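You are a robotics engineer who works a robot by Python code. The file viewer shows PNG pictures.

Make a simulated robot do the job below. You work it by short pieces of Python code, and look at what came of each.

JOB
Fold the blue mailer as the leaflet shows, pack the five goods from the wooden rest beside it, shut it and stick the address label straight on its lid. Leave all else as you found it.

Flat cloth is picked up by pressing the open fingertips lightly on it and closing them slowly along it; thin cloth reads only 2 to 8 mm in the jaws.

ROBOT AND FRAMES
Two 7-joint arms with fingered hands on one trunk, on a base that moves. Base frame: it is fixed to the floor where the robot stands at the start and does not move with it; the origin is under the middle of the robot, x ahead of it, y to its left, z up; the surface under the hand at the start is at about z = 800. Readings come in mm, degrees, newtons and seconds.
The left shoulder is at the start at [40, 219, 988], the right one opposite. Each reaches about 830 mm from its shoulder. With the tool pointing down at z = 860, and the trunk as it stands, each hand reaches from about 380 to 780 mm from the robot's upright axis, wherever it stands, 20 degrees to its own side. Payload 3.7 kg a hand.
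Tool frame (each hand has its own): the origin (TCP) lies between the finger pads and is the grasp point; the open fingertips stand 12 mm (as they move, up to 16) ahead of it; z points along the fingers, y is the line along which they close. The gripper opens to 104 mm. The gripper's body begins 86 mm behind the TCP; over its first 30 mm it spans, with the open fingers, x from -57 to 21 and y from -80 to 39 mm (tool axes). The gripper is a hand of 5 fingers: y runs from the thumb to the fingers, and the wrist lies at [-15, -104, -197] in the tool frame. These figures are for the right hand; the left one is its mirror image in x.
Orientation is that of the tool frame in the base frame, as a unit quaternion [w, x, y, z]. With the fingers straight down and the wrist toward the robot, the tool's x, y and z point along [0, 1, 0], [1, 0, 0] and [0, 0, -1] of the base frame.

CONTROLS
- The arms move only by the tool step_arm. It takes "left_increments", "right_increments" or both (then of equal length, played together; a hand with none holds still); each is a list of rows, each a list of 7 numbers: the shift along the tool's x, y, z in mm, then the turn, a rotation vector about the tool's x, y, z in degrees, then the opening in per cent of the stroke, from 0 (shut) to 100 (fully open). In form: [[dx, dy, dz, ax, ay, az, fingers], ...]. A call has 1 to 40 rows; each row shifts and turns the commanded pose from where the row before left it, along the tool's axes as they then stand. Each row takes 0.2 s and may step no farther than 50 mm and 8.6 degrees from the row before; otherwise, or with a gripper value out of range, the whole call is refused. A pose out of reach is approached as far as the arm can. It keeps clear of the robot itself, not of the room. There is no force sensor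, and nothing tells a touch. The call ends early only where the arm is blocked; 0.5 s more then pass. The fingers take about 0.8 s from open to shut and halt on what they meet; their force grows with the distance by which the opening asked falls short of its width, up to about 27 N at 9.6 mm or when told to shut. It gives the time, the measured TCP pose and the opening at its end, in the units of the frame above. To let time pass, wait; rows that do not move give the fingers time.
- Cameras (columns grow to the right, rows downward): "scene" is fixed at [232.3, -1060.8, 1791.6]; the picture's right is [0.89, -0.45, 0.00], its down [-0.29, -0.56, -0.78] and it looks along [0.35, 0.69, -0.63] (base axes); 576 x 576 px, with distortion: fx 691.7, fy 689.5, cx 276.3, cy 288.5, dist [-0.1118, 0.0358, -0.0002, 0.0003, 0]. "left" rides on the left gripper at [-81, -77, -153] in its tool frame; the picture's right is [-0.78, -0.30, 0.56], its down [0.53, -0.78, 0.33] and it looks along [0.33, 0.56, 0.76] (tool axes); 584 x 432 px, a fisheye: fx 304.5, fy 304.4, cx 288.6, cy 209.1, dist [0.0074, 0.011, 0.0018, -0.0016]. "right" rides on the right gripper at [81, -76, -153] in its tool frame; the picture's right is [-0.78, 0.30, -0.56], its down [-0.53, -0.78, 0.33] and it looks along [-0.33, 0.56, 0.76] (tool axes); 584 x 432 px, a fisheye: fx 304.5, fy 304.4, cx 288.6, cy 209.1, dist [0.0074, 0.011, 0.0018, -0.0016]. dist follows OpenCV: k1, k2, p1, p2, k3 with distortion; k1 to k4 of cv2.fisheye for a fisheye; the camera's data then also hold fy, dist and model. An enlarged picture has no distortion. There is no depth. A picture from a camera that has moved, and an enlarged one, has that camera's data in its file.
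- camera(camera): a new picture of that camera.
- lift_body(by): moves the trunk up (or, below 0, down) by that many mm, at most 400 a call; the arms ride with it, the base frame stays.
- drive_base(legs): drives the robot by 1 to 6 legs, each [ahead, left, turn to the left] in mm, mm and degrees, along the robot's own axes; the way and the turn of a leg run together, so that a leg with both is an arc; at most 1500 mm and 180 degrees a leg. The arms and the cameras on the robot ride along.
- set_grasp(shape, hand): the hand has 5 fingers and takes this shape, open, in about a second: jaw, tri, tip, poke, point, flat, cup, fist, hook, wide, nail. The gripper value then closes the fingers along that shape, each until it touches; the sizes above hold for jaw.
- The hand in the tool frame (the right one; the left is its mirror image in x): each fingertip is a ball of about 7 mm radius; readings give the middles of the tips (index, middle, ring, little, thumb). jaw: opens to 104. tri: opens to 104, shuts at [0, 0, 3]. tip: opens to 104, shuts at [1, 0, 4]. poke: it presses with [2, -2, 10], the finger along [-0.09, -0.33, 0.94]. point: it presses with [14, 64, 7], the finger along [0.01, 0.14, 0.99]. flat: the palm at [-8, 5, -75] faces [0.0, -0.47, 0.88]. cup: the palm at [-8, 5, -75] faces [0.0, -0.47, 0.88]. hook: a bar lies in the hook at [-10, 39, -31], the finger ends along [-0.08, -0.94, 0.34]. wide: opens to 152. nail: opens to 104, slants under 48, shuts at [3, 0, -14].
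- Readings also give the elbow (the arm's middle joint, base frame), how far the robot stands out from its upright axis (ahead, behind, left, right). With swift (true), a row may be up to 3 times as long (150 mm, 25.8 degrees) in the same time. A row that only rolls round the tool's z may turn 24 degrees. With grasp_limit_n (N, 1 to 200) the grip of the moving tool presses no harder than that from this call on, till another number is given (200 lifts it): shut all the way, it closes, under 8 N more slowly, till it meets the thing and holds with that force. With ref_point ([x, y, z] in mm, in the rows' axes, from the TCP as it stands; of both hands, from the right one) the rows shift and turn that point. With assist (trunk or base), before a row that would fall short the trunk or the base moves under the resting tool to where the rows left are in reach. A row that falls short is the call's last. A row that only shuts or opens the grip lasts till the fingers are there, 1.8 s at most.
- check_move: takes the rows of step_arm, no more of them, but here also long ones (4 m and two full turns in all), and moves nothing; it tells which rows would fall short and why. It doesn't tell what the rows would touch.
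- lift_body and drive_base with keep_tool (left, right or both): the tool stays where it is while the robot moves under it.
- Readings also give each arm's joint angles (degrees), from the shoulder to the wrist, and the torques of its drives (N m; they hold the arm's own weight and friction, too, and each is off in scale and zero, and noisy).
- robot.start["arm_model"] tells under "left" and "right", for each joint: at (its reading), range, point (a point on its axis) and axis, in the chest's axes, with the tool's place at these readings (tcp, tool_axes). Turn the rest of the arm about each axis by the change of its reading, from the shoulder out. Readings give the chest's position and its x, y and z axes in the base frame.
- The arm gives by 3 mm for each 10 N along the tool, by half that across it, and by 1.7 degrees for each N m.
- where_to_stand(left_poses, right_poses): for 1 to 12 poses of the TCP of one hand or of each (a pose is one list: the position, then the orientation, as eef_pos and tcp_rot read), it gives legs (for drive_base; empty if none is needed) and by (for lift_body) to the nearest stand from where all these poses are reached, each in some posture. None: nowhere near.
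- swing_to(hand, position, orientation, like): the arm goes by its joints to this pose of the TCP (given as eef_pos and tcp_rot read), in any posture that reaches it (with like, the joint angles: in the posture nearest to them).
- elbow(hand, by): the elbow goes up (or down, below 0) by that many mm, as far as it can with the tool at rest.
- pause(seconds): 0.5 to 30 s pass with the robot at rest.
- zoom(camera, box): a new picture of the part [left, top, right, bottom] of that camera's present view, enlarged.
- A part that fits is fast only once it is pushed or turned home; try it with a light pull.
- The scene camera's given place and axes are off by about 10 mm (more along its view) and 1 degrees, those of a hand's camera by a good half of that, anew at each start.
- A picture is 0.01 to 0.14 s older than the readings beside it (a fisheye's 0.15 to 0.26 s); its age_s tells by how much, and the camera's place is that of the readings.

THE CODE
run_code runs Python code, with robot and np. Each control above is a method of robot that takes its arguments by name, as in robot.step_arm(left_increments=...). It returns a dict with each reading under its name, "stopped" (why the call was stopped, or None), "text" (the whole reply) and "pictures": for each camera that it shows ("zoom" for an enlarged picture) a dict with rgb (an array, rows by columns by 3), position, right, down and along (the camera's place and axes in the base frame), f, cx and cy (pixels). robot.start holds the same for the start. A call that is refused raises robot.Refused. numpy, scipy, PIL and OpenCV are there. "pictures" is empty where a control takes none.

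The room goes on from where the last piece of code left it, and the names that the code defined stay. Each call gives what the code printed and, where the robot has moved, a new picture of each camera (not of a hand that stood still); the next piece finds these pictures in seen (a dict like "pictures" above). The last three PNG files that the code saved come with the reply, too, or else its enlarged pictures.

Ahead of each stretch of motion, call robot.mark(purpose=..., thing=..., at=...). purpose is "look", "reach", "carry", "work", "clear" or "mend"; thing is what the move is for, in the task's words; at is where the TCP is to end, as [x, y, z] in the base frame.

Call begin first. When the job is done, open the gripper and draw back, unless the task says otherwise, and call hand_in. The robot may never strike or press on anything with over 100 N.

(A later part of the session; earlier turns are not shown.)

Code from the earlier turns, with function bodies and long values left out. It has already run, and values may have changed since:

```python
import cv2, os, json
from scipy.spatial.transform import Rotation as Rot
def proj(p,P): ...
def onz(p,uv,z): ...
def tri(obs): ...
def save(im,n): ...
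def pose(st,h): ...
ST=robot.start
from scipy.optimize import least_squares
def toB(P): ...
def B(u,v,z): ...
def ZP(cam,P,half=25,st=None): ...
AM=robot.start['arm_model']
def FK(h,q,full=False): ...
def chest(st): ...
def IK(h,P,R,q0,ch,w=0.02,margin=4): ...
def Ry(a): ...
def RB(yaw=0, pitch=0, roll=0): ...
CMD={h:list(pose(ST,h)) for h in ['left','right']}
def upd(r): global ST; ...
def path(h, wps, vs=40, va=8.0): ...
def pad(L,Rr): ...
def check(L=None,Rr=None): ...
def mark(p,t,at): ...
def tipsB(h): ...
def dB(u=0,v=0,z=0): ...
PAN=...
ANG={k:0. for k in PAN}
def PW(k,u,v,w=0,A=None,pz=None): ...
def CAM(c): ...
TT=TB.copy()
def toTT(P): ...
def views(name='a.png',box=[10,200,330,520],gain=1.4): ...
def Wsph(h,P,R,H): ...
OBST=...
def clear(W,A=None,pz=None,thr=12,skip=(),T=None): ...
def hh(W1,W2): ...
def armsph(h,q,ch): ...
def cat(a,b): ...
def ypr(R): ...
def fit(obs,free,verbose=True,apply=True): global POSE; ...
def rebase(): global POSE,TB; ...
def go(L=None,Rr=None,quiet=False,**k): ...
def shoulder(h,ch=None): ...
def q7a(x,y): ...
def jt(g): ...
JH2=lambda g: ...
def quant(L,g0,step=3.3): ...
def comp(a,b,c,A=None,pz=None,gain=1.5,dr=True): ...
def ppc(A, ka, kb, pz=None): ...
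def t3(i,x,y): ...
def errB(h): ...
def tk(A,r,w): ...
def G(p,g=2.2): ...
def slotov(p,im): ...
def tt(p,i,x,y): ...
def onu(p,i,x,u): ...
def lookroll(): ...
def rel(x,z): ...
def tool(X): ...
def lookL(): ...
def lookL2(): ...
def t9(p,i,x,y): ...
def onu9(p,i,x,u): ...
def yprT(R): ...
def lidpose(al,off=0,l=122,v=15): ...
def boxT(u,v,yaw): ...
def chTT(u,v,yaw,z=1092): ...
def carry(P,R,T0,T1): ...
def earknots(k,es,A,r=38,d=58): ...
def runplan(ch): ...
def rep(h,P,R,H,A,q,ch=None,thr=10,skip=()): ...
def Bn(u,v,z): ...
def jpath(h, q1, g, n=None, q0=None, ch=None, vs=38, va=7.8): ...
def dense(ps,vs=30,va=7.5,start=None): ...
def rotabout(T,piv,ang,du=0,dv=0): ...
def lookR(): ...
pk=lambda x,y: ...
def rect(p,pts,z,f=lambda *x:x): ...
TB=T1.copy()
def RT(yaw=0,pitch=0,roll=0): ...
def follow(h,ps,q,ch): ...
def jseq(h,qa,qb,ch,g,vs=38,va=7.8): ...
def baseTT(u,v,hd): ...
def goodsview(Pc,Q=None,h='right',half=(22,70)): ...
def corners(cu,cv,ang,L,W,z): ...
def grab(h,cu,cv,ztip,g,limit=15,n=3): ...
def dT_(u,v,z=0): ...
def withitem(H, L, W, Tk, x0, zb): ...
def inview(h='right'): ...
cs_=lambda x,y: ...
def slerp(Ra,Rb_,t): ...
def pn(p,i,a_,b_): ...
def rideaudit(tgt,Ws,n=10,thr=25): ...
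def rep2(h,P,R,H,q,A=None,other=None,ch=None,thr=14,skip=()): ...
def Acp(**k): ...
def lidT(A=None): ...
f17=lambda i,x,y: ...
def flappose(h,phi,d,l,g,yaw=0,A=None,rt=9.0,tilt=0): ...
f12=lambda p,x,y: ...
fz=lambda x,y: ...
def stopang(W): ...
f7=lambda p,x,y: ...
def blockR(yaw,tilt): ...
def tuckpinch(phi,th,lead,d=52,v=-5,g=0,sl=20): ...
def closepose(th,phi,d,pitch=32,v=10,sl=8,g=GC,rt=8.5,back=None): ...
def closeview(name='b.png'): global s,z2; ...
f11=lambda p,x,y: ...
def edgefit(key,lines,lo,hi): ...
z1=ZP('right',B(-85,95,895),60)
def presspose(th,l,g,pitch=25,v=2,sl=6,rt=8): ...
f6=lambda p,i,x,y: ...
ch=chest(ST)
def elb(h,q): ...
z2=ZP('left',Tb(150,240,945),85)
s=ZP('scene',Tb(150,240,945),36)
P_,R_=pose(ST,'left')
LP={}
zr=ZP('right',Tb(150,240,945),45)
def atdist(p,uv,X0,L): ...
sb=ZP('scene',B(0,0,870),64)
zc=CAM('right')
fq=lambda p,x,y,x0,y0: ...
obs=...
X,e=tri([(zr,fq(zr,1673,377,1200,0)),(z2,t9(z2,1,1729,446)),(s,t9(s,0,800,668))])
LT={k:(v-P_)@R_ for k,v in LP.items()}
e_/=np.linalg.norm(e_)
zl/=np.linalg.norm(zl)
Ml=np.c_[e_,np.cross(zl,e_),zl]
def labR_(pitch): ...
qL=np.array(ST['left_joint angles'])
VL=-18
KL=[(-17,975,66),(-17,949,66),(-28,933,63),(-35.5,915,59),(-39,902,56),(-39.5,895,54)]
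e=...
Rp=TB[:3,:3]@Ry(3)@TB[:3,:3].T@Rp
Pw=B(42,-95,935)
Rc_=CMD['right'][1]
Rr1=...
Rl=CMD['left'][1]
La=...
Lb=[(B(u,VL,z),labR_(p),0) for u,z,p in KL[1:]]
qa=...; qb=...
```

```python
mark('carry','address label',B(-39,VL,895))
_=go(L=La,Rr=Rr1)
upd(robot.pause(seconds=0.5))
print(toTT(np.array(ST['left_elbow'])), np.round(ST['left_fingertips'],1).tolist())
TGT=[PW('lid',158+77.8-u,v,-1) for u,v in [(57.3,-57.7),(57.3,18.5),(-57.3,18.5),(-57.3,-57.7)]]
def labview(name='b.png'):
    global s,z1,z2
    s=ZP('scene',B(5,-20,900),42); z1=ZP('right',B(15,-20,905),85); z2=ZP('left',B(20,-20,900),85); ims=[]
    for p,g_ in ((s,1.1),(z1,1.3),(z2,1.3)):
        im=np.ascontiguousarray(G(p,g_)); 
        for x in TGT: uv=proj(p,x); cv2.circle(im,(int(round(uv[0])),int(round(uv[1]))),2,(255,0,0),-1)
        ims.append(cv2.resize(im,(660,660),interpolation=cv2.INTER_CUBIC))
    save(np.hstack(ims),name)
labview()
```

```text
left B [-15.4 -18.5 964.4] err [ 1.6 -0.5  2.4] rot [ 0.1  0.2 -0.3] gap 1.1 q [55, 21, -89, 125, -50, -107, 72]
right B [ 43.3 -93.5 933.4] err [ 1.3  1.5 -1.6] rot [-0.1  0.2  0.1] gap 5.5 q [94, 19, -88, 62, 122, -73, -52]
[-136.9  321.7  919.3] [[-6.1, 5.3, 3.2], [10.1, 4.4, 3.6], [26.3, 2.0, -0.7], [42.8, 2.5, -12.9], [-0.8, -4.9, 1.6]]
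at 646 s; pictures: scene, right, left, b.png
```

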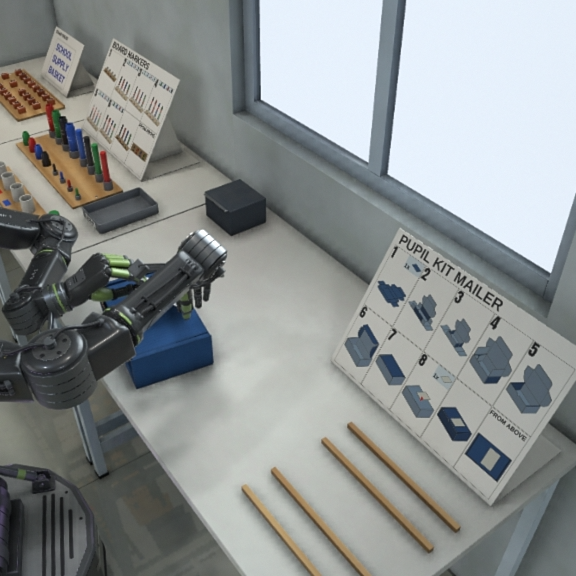

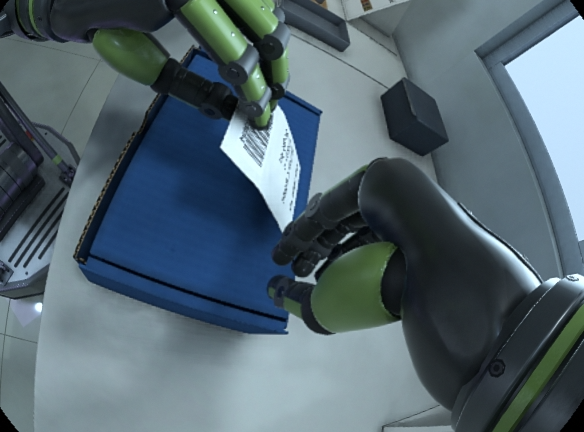

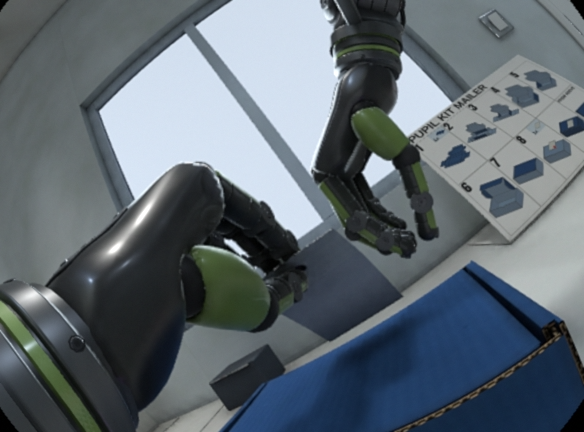

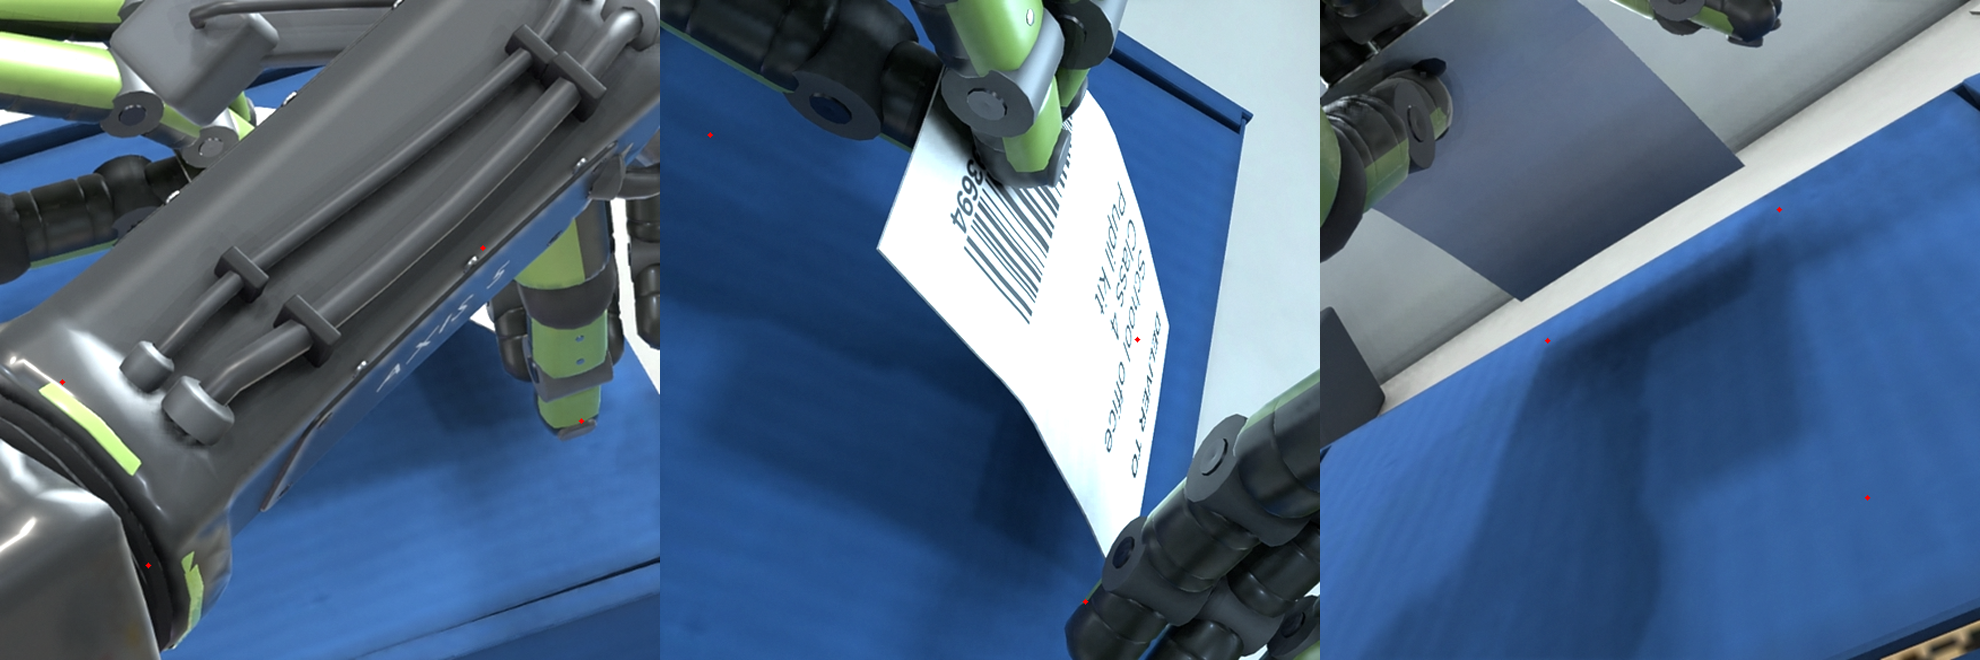

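```python
import time, inspect
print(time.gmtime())
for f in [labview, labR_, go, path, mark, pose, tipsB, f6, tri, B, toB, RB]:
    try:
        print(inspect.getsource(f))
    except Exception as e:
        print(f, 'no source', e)
print(TGT)
s,z1,z2=labview()
```

```text
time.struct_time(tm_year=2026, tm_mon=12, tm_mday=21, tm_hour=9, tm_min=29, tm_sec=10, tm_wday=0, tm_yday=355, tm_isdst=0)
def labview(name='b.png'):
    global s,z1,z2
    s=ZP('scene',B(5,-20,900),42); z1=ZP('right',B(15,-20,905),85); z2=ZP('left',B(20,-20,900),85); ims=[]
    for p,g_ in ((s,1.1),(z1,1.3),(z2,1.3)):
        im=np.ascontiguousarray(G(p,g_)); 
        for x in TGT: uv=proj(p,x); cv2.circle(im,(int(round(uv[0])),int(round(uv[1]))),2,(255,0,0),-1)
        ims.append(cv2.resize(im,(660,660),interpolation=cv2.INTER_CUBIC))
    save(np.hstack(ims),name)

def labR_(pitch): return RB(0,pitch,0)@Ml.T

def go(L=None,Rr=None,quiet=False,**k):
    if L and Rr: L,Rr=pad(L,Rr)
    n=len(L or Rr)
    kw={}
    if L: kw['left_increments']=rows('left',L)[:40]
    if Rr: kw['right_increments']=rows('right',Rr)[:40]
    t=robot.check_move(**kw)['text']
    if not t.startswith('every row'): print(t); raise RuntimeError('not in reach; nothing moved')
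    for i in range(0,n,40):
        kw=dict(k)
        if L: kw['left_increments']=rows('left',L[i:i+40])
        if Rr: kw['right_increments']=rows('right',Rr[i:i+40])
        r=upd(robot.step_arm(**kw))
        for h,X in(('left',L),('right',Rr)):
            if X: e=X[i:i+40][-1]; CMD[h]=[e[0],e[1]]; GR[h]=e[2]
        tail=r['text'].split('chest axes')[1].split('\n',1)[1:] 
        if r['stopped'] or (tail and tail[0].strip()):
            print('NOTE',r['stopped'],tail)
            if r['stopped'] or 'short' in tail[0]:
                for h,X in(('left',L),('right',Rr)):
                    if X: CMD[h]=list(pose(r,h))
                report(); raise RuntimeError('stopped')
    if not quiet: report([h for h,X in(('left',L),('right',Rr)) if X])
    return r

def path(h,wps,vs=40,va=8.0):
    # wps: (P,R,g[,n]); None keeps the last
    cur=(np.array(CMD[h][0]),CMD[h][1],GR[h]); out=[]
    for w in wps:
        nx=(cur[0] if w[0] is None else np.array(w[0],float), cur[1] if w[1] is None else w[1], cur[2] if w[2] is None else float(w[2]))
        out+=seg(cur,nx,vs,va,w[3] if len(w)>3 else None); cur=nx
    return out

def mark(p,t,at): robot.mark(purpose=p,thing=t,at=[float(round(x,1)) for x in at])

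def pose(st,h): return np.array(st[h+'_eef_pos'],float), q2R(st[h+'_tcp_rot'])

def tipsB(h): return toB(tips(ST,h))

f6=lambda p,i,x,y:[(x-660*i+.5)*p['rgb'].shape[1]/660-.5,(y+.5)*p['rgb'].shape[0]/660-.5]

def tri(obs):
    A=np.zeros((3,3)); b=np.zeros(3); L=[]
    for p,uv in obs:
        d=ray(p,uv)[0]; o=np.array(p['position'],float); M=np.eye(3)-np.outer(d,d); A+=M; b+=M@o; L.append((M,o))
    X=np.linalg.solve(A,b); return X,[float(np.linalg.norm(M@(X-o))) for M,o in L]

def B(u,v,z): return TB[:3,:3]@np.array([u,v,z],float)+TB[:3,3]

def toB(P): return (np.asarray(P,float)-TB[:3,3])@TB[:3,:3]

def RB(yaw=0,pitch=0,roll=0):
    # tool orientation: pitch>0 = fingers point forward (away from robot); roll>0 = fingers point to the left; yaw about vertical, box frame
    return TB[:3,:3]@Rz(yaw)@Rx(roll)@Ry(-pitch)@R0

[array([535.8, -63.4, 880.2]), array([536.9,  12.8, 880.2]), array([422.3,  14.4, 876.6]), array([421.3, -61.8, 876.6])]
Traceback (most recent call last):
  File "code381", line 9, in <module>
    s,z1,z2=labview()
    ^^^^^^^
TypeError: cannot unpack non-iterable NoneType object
at 646 s; pictures: b.png
```

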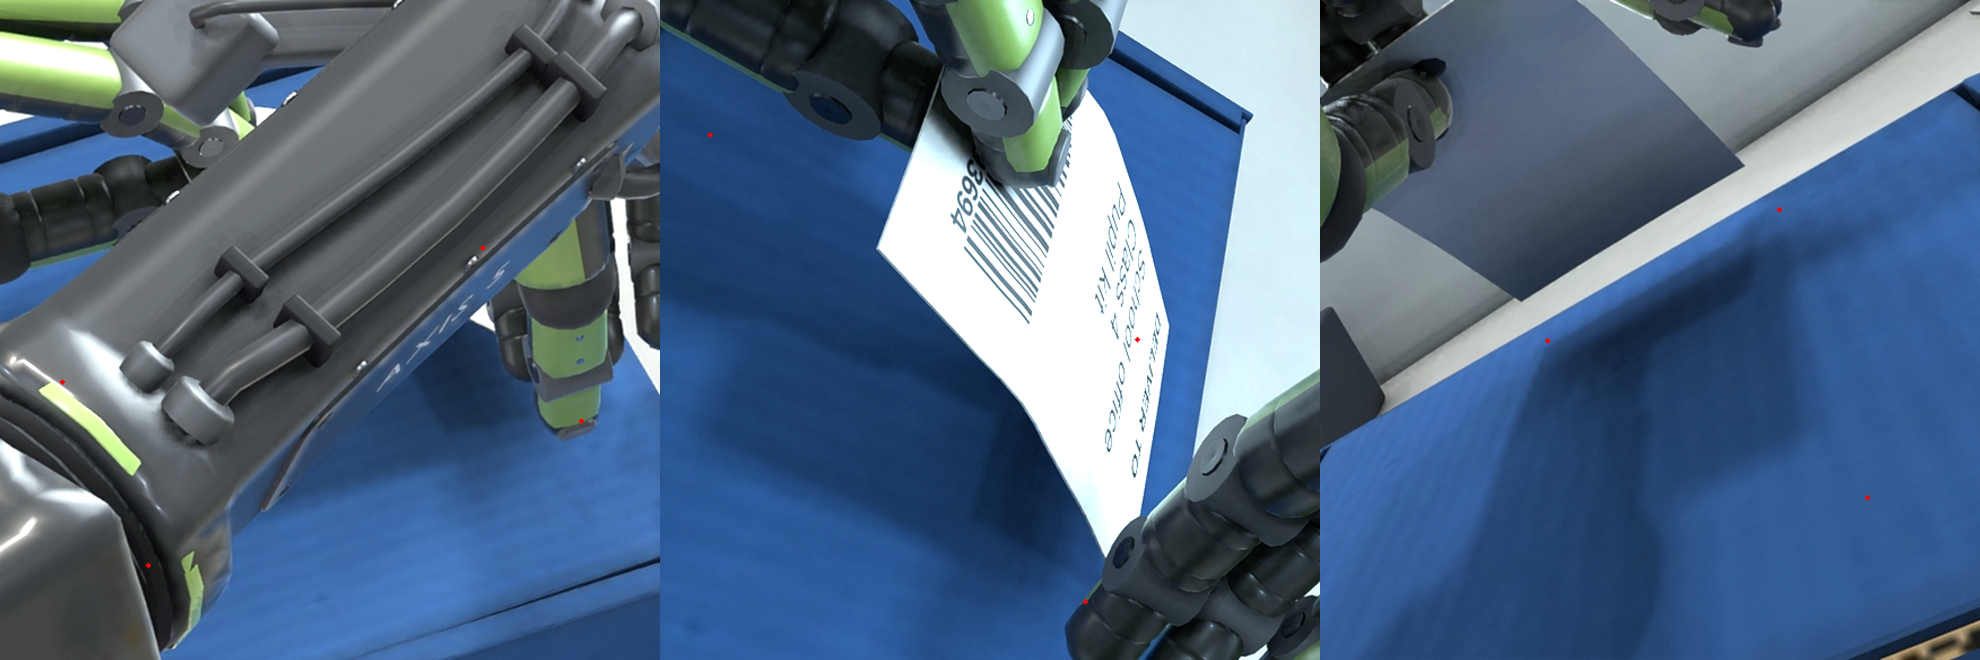

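```python
FL,e=tri([(z2,f6(z2,2,1521,301)),(z1,f6(z1,1,1169,326))]); print('FL',toB(FL).round(1),e)
for z in (890,894,898,902):
    print(z,'FR',toB(onz(z2,f6(z2,2,1743,165),z)).round(1),'FL',toB(onz(z2,f6(z2,2,1521,301),z)).round(1),'FL r',toB(onz(z1,f6(z1,1,1169,326),z)).round(1))
print(toB(np.array(TGT)).round(1))
for h in('left','right'):
    P,R=pose(ST,h); print(h,toB(P).round(1),toB(CMD[h][0]).round(1)); print(tipsB(h).round(1))
print([ (toB(x[0]).round(1),x[2]) for x in Lb])
views()
```

```text
FL [ 60.1  19.1 891.8] [0.8714089319242055, 0.8714089319243278]
890 FR [ 74.3 -54.8 890. ] FL [ 69.2  23.7 890. ] FL r [ 60.9  19.5 890. ]
894 FR [ 57.7 -56.8 894. ] FL [ 53.   16.8 894. ] FL r [ 58.9  16.1 894. ]
898 FR [ 41.2 -58.9 898. ] FL [ 36.8   9.9 898. ] FL r [ 56.8  12.7 898. ]
902 FR [ 24.7 -61.  902. ] FL [ 20.6   3.  902. ] FL r [ 54.8   9.3 902. ]
[[ 57.3 -57.7 880.2]
 [ 57.3  18.5 880.2]
 [-57.2  18.5 876.6]
 [-57.2 -57.7 876.6]]
left [-15.4 -18.5 964.4] [-17. -18. 962.]
[[-10.7 -25.1 967.5]
 [ -9.9  -8.9 967.7]
 [-13.9   7.5 968.5]
 [-24.   24.1 975.1]
 [-16.  -18.9 959.2]]
right [ 43.3 -93.6 933.3] [ 42. -95. 935.]
[[  38.7  -83.7  929.1]
 [  56.   -85.4  928.2]
 [  72.6  -89.2  931.7]
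 [  87.5  -89.4  942.2]
 [  41.6 -103.6  930.3]]
[(array([-17., -18., 949.]), 0), (array([-28., -18., 933.]), 0), (array([-35.5, -18. , 915. ]), 0), (array([-39., -18., 902.]), 0), (array([-39.5, -18. , 895. ]), 0)]
at 646 s; pictures: a.png
```

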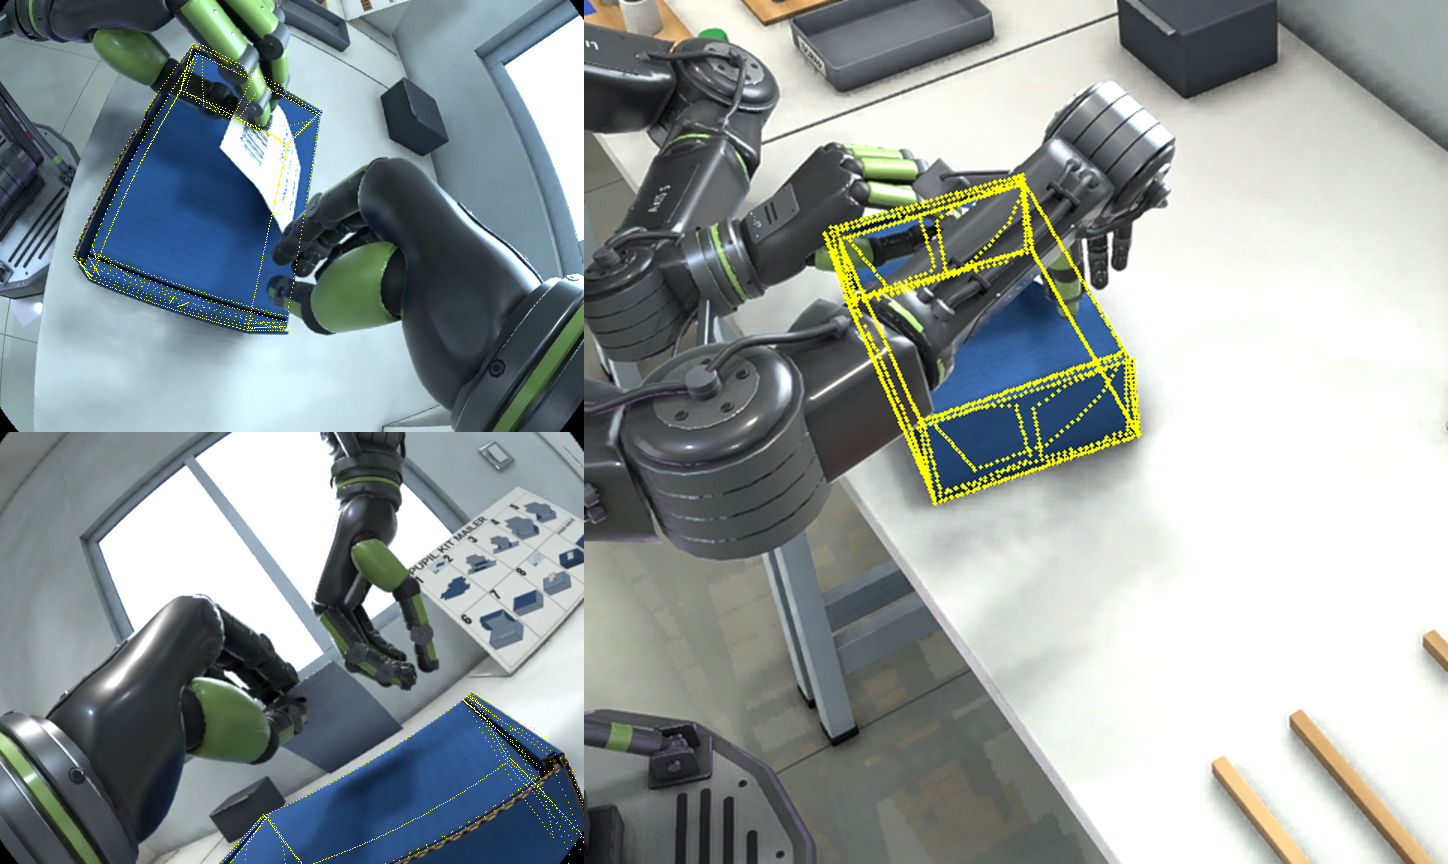

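```python
wps=[(B(-19,-18.3,949),labR_(66),0,2),(B(-30,-18.3,932),labR_(63),0,2),(B(-37,-18.3,914),labR_(59),0,2)]
mark('carry','address label',wps[-1][0])
go(L=path('left',wps),grasp_limit_n=12)
P,R=pose(ST,'left'); print(toB(P).round(1)); print(tipsB('left').round(1))
labview()
```

```text
NOTE stopped in row 6 (left hand): the arm was blocked; the commanded pose is now the measured one ['stopped in row 6 (left hand): the arm was blocked; the commanded pose is now the measured one']
left B [-32.4 -15.7 921.6] err [0. 0. 0.] rot [0. 0. 0.] gap 1.1 q [44, 20, -85, 125, -54, -104, 70]
right B [ 43.1 -93.5 933.5] err [ 1.1  1.5 -1.5] rot [-0.1  0.2  0.1] gap 5.5 q [93, 19, -88, 62, 122, -72, -52]
Traceback (most recent call last):
  File "code383", line 3, in <module>
    go(L=path('left',wps),grasp_limit_n=12)
    ~~^^^^^^^^^^^^^^^^^^^^^^^^^^^^^^^^^^^^^
  File "code69", line 24, in go
    report(); raise RuntimeError('stopped')
              ^^^^^^^^^^^^^^^^^^^^^^^^^^^^^
RuntimeError: stopped
at 649 s; pictures: scene, left
```

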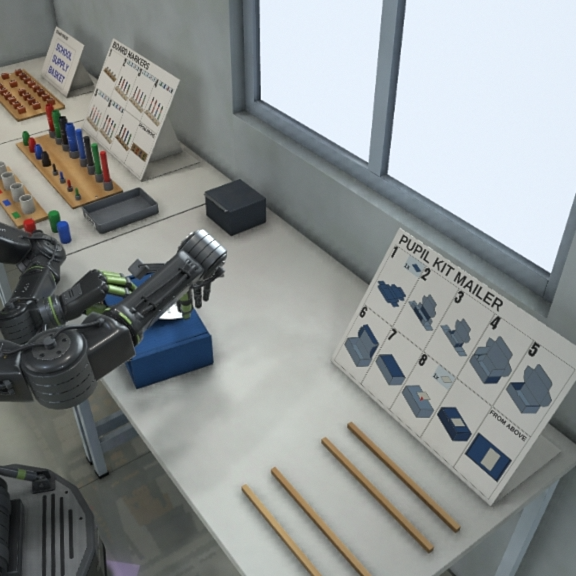

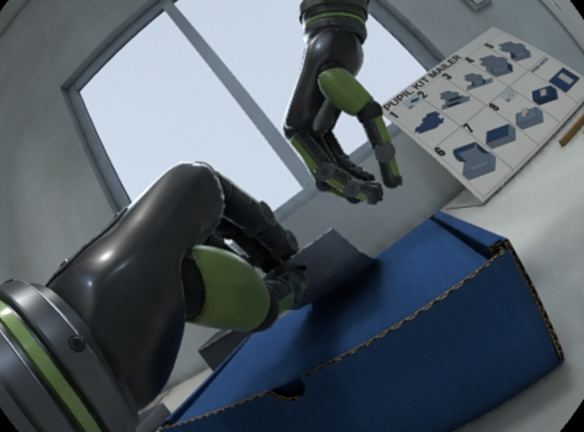

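```python
print(ST['text'])
print(ypr(pose(ST,'left')[1]@Ml))
labview(); views()
```

```text
t: 648.8
left_eef_pos: [446.7, -20.1, 921.6]
left_tcp_rot: [0.345, 0.644, 0.578, 0.364]
left_finger_gap: 1.1
left_shape: jaw
left_fingertips: [[-6.1, 5.3, 3.2], [10.1, 4.4, 3.6], [26.3, 2.0, -0.7], [42.8, 2.5, -12.9], [-0.8, -4.9, 1.6]]
left_joint angles: [44.1, 19.7, -84.9, 124.7, -53.9, -104.2, 69.9]
left_joint torques: [9.78, -0.37, 4.55, 4.6, -0.99, 0.11, -0.04]
left_elbow: [309.9, 280.9, 875.1]
right_eef_pos: [521.1, -99.0, 933.5]
right_tcp_rot: [-0.028, 0.093, 0.995, -0.003]
right_finger_gap: 5.5
right_shape: jaw
right_fingertips: [[6.0, 9.0, 4.4], [-11.4, 10.3, 4.4], [-28.1, 9.4, -0.1], [-42.2, 11.6, -11.4], [-0.2, -10.1, 3.1]]
right_joint angles: [93.4, 19.0, -88.3, 62.2, 121.5, -72.5, -51.9]
right_joint torques: [21.2, 1.55, 6.12, 0.0, 0.61, 0.63, -0.04]
right_elbow: [260.7, -335.6, 1111.7]
left joints allow a turn about the tool's z of: [280.0, -60.0]
trunk travel left (down, up): [-330.0, 141.0]
robot x, y, heading: [-6.0, 40.8, -13.3]
stands out: [628.0, 384.0, 368.0, 371.0]
chest position: [-2.9, 40.6, 1092.4]
chest axes: [[0.9734, -0.229, -0.0021], [0.229, 0.9734, 0.0002], [0.002, -0.0006, 1.0]]
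stopped in row 6 (left hand): the arm was blocked; the commanded pose is now the measured one
[0, 60, 0]
at 649 s; pictures: b.png, a.png
```

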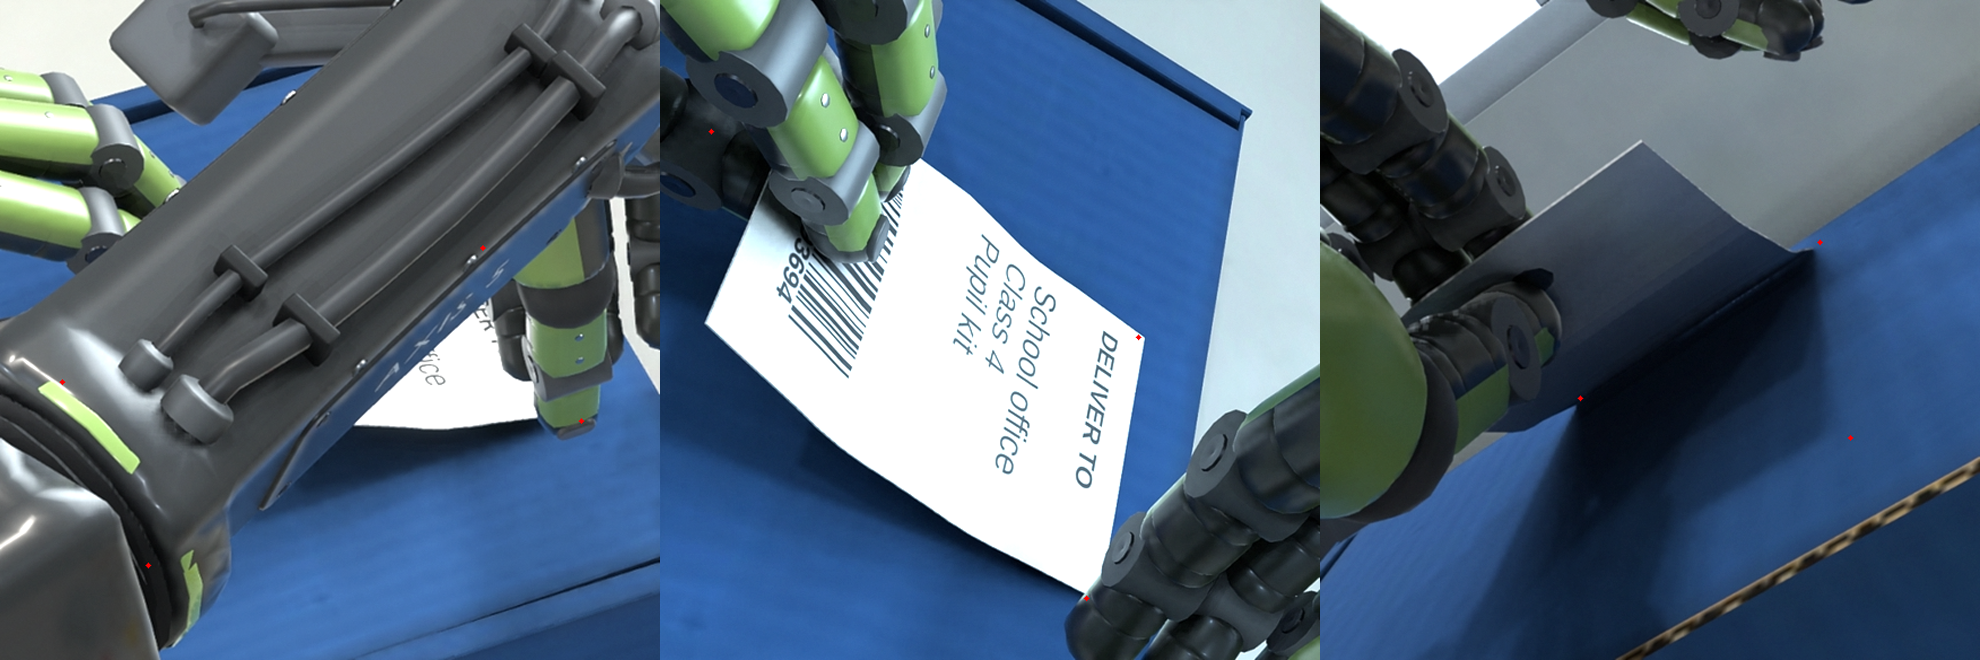

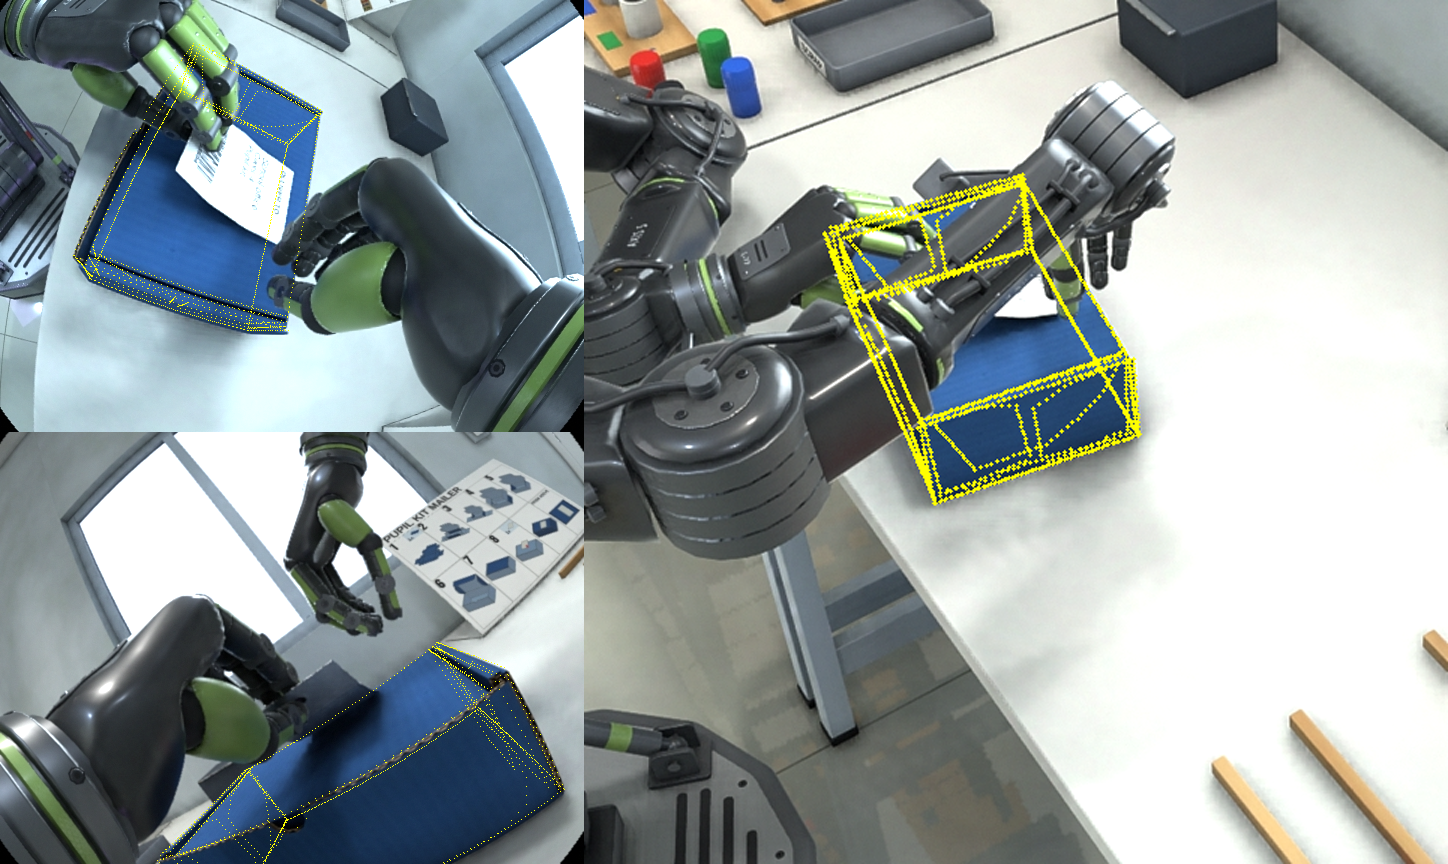

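```python
E=np.array(ST['left_elbow']); print(toTT(E), OBST)
p=ZP('scene',E+[0,0,-20],60); save(G(p,1.5),'a.png')
q=np.array(ST['left_joint angles']); ch=chest(ST)
pp,r,pts,axs=FK('left',q,True); print((pts@ch[1].T+ch[0]).round(0)); print(toTT(pts@ch[1].T+ch[0]).round(0))
print([j['range'] for j in robot.start['arm_model']['left']['joints']] if 'joints' in robot.start['arm_model']['left'] else robot.start['arm_model']['left'])
```

```text
[-174.5  329.8  875.1] {'disp': ((272, 400), (236, 360), 874), 'tray': ((10, 182), (438, 546), 830), 'caps': ((-155, -50), (445, 545), 855), 'rails': ((-130, 130), (-680, -395), 823), 'leaflet': ((198, 395), (-670, -246), 1100), 'markers': ((0, 150), (600, 1100), 930), 'table': ((-197, 440), (-700, 1200), 800.4), 'wall': ((425, 600), (-900, 1500), 2000), 'bar': ((264, 272), (244, 350), 874)}
[[  69.  177. 1093.]
 [  85.  244. 1093.]
 [ 153.  261. 1029.]
 [ 313.  281.  875.]
 [ 293.  188.  884.]
 [ 225.    7.  931.]
 [ 279.    3.  938.]]
[[-428.  266. 1093.]
 [-402.  330. 1093.]
 [-332.  335. 1029.]
 [-171.  330.  875.]
 [-206.  241.  884.]
 [-303.   73.  931.]
 [-250.   60.  938.]]
{'at': [118.42, 56.51, -70.05, 109.29, 89.75, -103.59, 52.02], 'range': [[-66.0, 170.0], [-23.0, 147.0], [-147.0, 147.0], [2.0, 144.0], [-164.0, 164.0], [-115.0, 115.0], [-172.0, 172.0]], 'point': [[39.1, 149.6, 0.8], [39.1, 218.1, 0.8], [85.2, 297.5, 26.0], [203.5, 472.2, 98.0], [247.6, 412.8, 158.8], [314.7, 260.3, 268.0], [347.8, 260.3, 224.1]], 'axis': [[0.0, -1.0, -0.001], [-0.4768, -0.0009, 0.879], [-0.485, -0.8337, -0.2639], [0.6983, -0.1876, -0.6908], [-0.3366, 0.7657, -0.5482], [-0.6287, -0.6161, -0.4745], [-0.6023, -0.0002, 0.7982]], 'slides': [False, False, False, False, False, False, False], 'tcp': [419.2, 245.3, 70.8], 'tool_axes': [[-0.0009, 1.0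, -0.0004], [1.0, 0.0009, 0.0007], [0.0007, -0.0004, -1.0]]}
at 649 s; pictures: a.png
```

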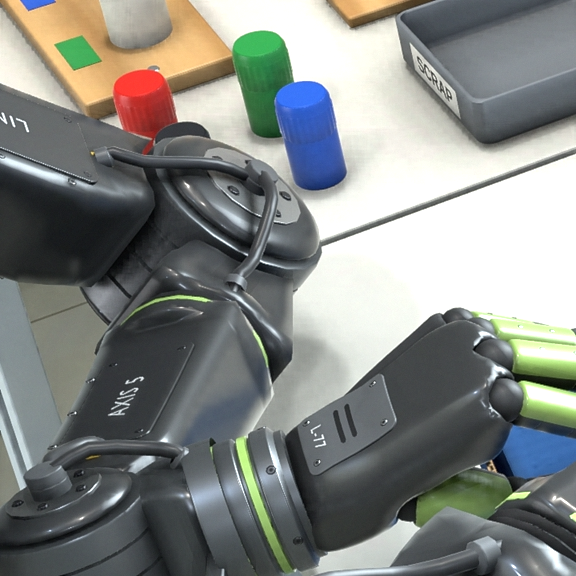

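```python
def IKe(h,P,R,q0,ch,ez,margin=2):
    cp,cR=ch; Pc=cR.T@(np.array(P)-cp); Rc=cR.T@R
    rg=np.array(AM[h]['range']); lo=rg[:,0]+margin; hi=rg[:,1]-margin
    def f(q):
        p,r,pts,axs=FK(h,q,True); e=pts[3]@cR.T+cp
        return np.r_[p-Pc, Rot.from_matrix(r@Rc.T).as_rotvec()*200, 0.3*(e[2]-ez)]
    s_=least_squares(f,np.clip(q0,lo,hi),bounds=(lo,hi),max_nfev=100)
    p,r,pts,axs=FK(h,s_.x,True)
    return s_.x,float(np.linalg.norm(s_.fun[:6])),pts[3]@cR.T+cp
P,R=pose(ST,'left')
for nm,(PP,RR) in {'now':(P,R),'end':(B(-41,-18.3,895),labR_(54)),'out':(B(-75,-18.3,900),labR_(54)),'up':(B(-90,20,960),labR_(50))}.items():
    qq=q.copy()
    for ez in (875,900,925,950,975,1000,1030):
        qq,e,E=IKe('left',PP,RR,qq,ch,ez); print(nm,ez,round(e,1),qq.round(0),toTT(E).round(0))
```

```text
now 875 0.0 [  44.   20.  -85.  125.  -54. -104.   70.] [-171.  332.  875.]
now 900 0.0 [  51.   20.  -91.  125.  -50. -109.   74.] [-150.  325.  900.]
now 925 0.8 [  56.   20.  -96.  125.  -46. -113.   78.] [-135.  318.  921.]
now 950 4.4 [  58.   21.  -98.  125.  -44. -113.   80.] [-130.  320.  930.]
now 975 8.3 [  60.   22.  -99.  126.  -42. -113.   82.] [-124.  321.  940.]
now 1000 12.5 [  63.   22. -101.  126.  -40. -113.   85.] [-118.  322.  951.]
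now 1030 17.9 [  66.   23. -104.  127.  -37. -113.   88.] [-110.  323.  968.]
end 875 0.0 [  44.   19.  -86.  125.  -48. -107.   73.] [-171.  328.  875.]
end 900 0.0 [  51.   19.  -93.  125.  -44. -112.   78.] [-150.  320.  900.]
end 925 2.8 [  54.   20.  -95.  125.  -41. -113.   80.] [-141.  318.  913.]
end 950 6.6 [  56.   21.  -97.  126.  -39. -113.   83.] [-134.  320.  923.]
end 975 10.8 [  59.   21.  -99.  126.  -37. -113.   85.] [-127.  321.  935.]
end 1000 15.3 [  62.   22. -102.  126.  -34. -113.   88.] [-119.  321.  949.]
end 1030 21.1 [  67.   22. -106.  127.  -30. -113.   92.] [-110.  320.  970.]
out 875 0.8 [  44.   17.  -90.  128.  -52. -113.   70.] [-177.  315.  870.]
out 900 4.1 [  45.   18.  -91.  129.  -51. -113.   71.] [-171.  317.  876.]
out 925 7.6 [  47.   18.  -93.  129.  -49. -113.   73.] [-164.  320.  883.]
out 950 11.5 [  49.   19.  -94.  129.  -47. -113.   74.] [-157.  322.  891.]
out 975 15.7 [  51.   20.  -96.  130.  -46. -113.   77.] [-150.  324.  900.]
out 1000 20.4 [  54.   21.  -98.  131.  -43. -113.   79.] [-142.  326.  911.]
out 1030 26.6 [  58.   22. -101.  131.  -40. -113.   83.] [-130.  328.  929.]
up 875 4.8 [  38.   16.  -76.  142.  -52. -113.   51.] [-197.  319.  851.]
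up 900 7.6 [  39.   17.  -77.  142.  -51. -113.   52.] [-190.  323.  857.]
up 925 11.0 [  41.   19.  -79.  142.  -50. -113.   55.] [-183.  328.  863.]
up 950 15.0 [  43.   20.  -80.  142.  -48. -113.   57.] [-175.  333.  871.]
up 975 19.5 [  45.   22.  -82.  142.  -46. -113.   60.] [-165.  338.  881.]
up 1000 24.7 [  48.   23.  -84.  142.  -44. -113.   63.] [-155.  344.  894.]
up 1030 31.8 [  52.   26.  -87.  142.  -40. -113.   69.] [-141.  350.  914.]
at 649 s; pictures: none, as the robot has not moved
```

```python
ch=chest(ST); qR=np.array(ST['right_joint angles'])
ax=ch[1][:,0].copy(); ax[2]=0; ay=ch[1][:,1].copy(); ay[2]=0
def best(h,PP,RR,q0,c2,lim=108):
    out=None; qq=q0.copy()
    for ez in range(860,1100,15):
        qq,e,E=IKe(h,PP,RR,qq,c2,ez)
        if e<0.3 and abs(qq[5])<lim and abs(E[2]-ez)<3: out=(ez,qq.round(0).astype(int).tolist(),toTT(E).round(0).astype(int).tolist()[:2])
    return out
for up,back,left in [(0,0,0),(70,0,0),(130,0,0),(0,70,0),(70,70,0),(0,120,0),(0,0,70),(0,0,-70)]:
    c2=(ch[0]+[0,0,up]-back*ax+left*ay,ch[1])
    print('---',up,back,left)
    for nm,(PP,RR) in {'now':(P,R),'end':(B(-41,-18.3,895),labR_(54)),'out':(B(-75,-10,905),labR_(52)),'away':(B(-80,110,960),labR_(40))}.items():
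        print('  ',nm,best('left',PP,RR,q,c2))
    for u in (38,-40):
        qq,e=IK('right',B(u,-19.6,884),Rp,qR,c2); print('   right',u,round(e),qq.round(0))
```

```text
--- 0 0 0
   now (890, [48, 20, -89, 125, -51, -107, 73], [-158, 328])
   end (875, [44, 19, -86, 125, -48, -107, 73], [-171, 328])
   out None
   away None
   right 38 0 [ 89.  12. -91.  63. 118. -64. -47.]
   right -40 0 [ 91.  23. -94.  89. 112. -56. -32.]
--- 70 0 0
   now (950, [46, 21, -97, 116, -54, -107, 85], [-167, 335])
   end (935, [42, 21, -94, 115, -51, -105, 85], [-181, 338])
   out (920, [37, 20, -92, 122, -55, -108, 78], [-198, 344])
   away None
   right 38 0 [ 83.  11. -93.  61. 116. -59. -51.]
   right -40 0 [ 84.  22. -97.  87. 108. -51. -35.]
--- 130 0 0
   now (995, [42, 20, -100, 106, -56, -105, 94], [-181, 335])
   end (995, [43, 19, -102, 105, -50, -105, 97], [-181, 330])
   out (980, [38, 20, -100, 112, -54, -107, 91], [-198, 343])
   away None
   right 38 0 [ 77.   8. -94.  56. 115. -56. -56.]
   right -40 0 [ 78.  20. -99.  83. 106. -46. -39.]
--- 0 70 0
   now (980, [69, 20, -101, 114, -31, -108, 92], [-171, 333])
   end (965, [66, 20, -99, 115, -27, -107, 92], [-177, 334])
   out (920, [55, 20, -89, 122, -35, -108, 79], [-201, 345])
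   away None
   right 38 0 [ 89.  -6. -88.  21. 122. -77. -68.]
   right -40 0 [ 89.  15. -91.  68. 118. -63. -46.]
--- 70 70 0
   now (1025, [65, 18, -109, 106, -35, -107, 101], [-182, 326])
   end (1025, [65, 17, -110, 106, -28, -106, 104], [-183, 321])
   out (980, [54, 20, -99, 113, -38, -106, 91], [-207, 348])
   away (1085, [72, 45, -103, 140, -13, -105, 97], [-178, 464])
   right 38 1 [ 82. -12. -88.   9. 122. -75. -77.]
   right -40 0 [ 83.  14. -93.  65. 115. -58. -50.]
--- 0 120 0
   now (1085, [91, 13, -122, 106, -8, -106, 116], [-203, 305])
   end (1085, [91, 12, -123, 106, -2, -104, 119], [-205, 299])
   out (1025, [78, 18, -108, 114, -13, -108, 102], [-205, 336])
   away (1085, [89, 45, -100, 135, 6, -98, 97], [-213, 478])
   right 38 29 [ 89. -12. -86.   8. 121. -75. -76.]
   right -40 0 [ 89.   6. -89.  46. 120. -70. -58.]
--- 0 0 70
   now (875, [46, 7, -87, 114, -54, -107, 69], [-155, 324])
   end (860, [43, 6, -85, 114, -51, -107, 69], [-171, 324])
   out None
   away None
   right 38 0 [ 89.  22. -91.  70. 119. -66. -50.]
   right -40 0 [ 90.  34. -93.  94. 114. -59. -38.]
--- 0 0 -70
   now (935, [55, 35, -95, 133, -46, -108, 82], [-162, 333])
   end (920, [51, 34, -93, 133, -43, -107, 82], [-172, 333])
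   out (875, [38, 33, -83, 140, -50, -106, 70], [-211, 343])
   away None
   right 38 0 [ 89.  -1. -91.  52. 118. -63. -46.]
   right -40 0 [ 92.  11. -94.  81. 111. -54. -29.]
at 649 s; pictures: none, as the robot has not moved
```

```python
mark('mend','address label',pose(ST,'left')[0])
r=upd(robot.lift_body(by=110,keep_tool='both')); print(r['text'])
for h in('left','right'): print(h,toB(pose(ST,h)[0]).round(1),toB(CMD[h][0]).round(1))
labview()
```

```text
t: 651.1
left_eef_pos: [447.3, -20.1, 921.4]
left_tcp_rot: [0.346, 0.644, 0.578, 0.363]
left_finger_gap: 1.1
left_shape: jaw
left_fingertips: [[-6.1, 5.3, 3.2], [10.1, 4.4, 3.6], [26.3, 2.0, -0.7], [42.8, 2.5, -12.9], [-0.8, -5.5, 2.2]]
left_joint angles: [36.6, 20.7, -91.7, 109.3, -61.0, -99.6, 86.9]
left_joint torques: [9.67, 0.3, 4.41, 5.23, -1.0, -0.21, -0.05]
left_elbow: [279.2, 292.0, 958.7]
right_eef_pos: [521.3, -99.0, 932.9]
right_tcp_rot: [-0.028, 0.093, 0.995, -0.003]
right_finger_gap: 5.5
right_shape: jaw
right_fingertips: [[6.0, 9.0, 4.4], [-11.4, 10.3, 4.4], [-28.1, 9.4, -0.1], [-42.2, 11.6, -11.4], [-0.2, -10.1, 3.1]]
right_joint angles: [83.1, 18.6, -91.0, 61.1, 118.0, -64.2, -57.8]
right_joint torques: [21.89, 1.57, 6.18, 0.68, 0.65, 0.35, -0.07]
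right_elbow: [264.5, -330.6, 1162.4]
trunk travel left (down, up): [-440.0, 31.0]
robot x, y, heading: [-5.9, 40.9, -13.3]
stands out: [627.0, 315.0, 368.0, 368.0]
chest position: [-1.6, 39.7, 1200.2]
chest axes: [[0.9734, -0.229, -0.0026], [0.229, 0.9734, 0.0001], [0.0025, -0.0007, 1.0]]
left [-31.8 -15.7 921.4] [-32.4 -15.7 921.6]
right [ 43.3 -93.5 932.9] [ 42. -95. 935.]
at 651 s; pictures: scene, b.png
```

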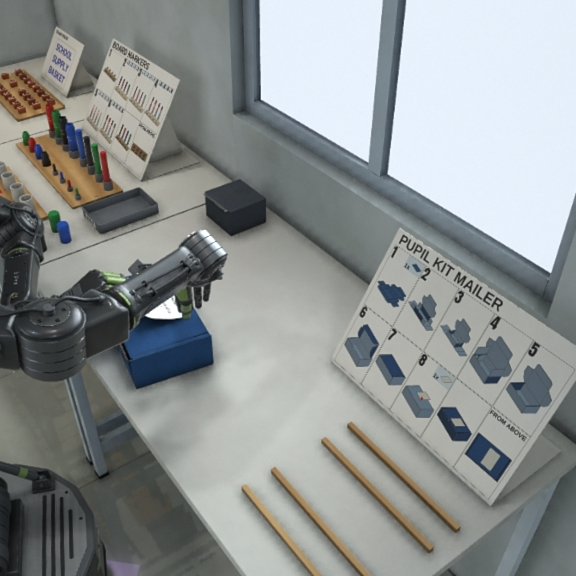

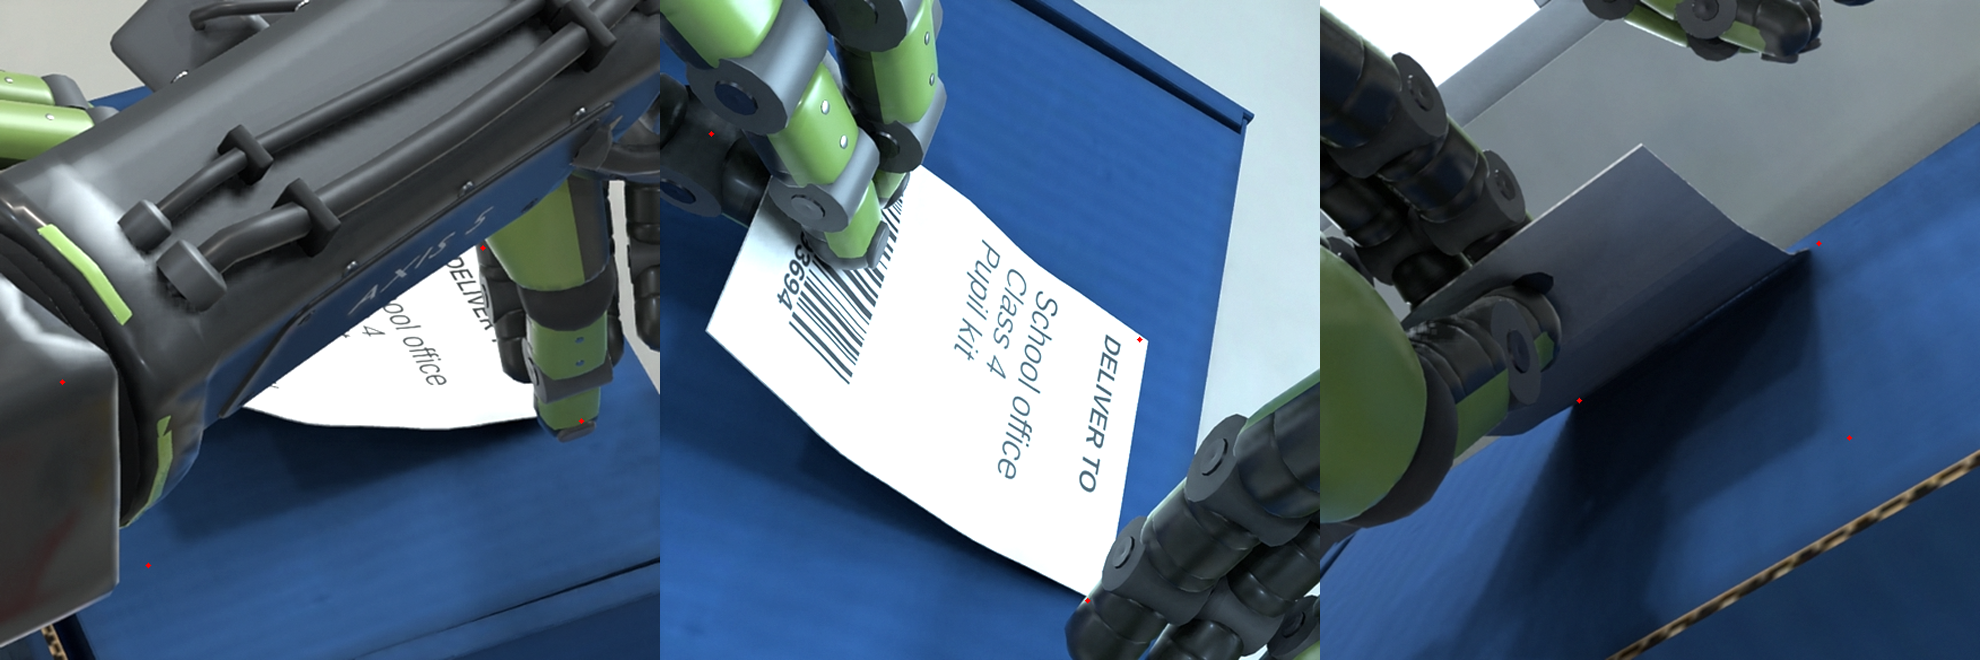

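```python
NR,e=tri([(z1,f6(z1,1,706,331)),(z2,f6(z2,2,1641,145))]); print('NR',toB(NR).round(1),e)
print('FL',toB(onz(z1,f6(z1,1,1147,341),880.5)).round(1))
print('far edge pt',toB(onz(z1,f6(z1,1,1117,520),880.5)).round(1))
print('right edge pt',toB(onz(z1,f6(z1,1,1085,595),880.5)).round(1))
print('scene edge',toB(onz(s,f6(s,0,535,416),880.5)).round(1))
print(ypr(pose(ST,'left')[1]@Ml))
```

```text
NR [-41.7 -56.8 926.6] [1.19299528922413, 1.1929952892240447]
FL [ 59.7  19.  880.5]
far edge pt [ 60.9 -35.  880.5]
right edge pt [ 56.4 -56.7 880.5]
scene edge [ 47.1 -51.2 880.5]
[0, 60, 0]
at 651 s; pictures: none, as the robot has not moved
```

```python
z1=ZP('right',B(25,-10,885),95); im=cv2.resize(G(z1,1.3),(1200,1200),interpolation=cv2.INTER_CUBIC); save(im,'a.png')
def edgepts(p,P0,P1,n=25,w=4,zf=None,sign=None):
    # strongest edge across the segment P0-P1 (box frame), in box coords
    img=cv2.GaussianBlur(p['rgb'].astype(np.float32),(0,0),0.8); out=[]
    P0=np.array(P0,float);P1=np.array(P1,float); d=P1-P0; nn=np.array([-d[1],d[0],0]); nn/=np.linalg.norm(nn)
    ts=np.linspace(-w,w,int(w*20)+1)
    for t in np.linspace(0,1,n):
        c=P0+d*t; uv=np.array([proj(p,B(*(c+nn*x))) for x in ts]).reshape(-1,2).astype(np.float32)
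        v=cv2.remap(img,uv[:,0][None],uv[:,1][None],cv2.INTER_LINEAR)[0]
        g_=np.linalg.norm(v[4:]-v[:-4],axis=1); i=g_.argmax(); out.append(c+nn*ts[i+2])
    return np.array(out)
a=edgepts(z1,(60,15,880.5),(60.5,-32,880.5)); print('label far',np.degrees(np.arctan(np.polyfit(a[:,1],a[:,0],1)[0])),a[[0,-1]].round(1))
print(toB(onz(z1,[0,0],880)), PAN['lid'][3] if 'lid' in PAN else list(PAN))
```

```text
label far -1.5410875955786092 [[ 59.9  15.  880.5]
 [ 61.1 -32.  880.5]]
[-86.6  44.6 880. ] [(158, -113), (158, 113), (313.7, 113), (313.7, -113)]
at 651 s; pictures: a.png
```

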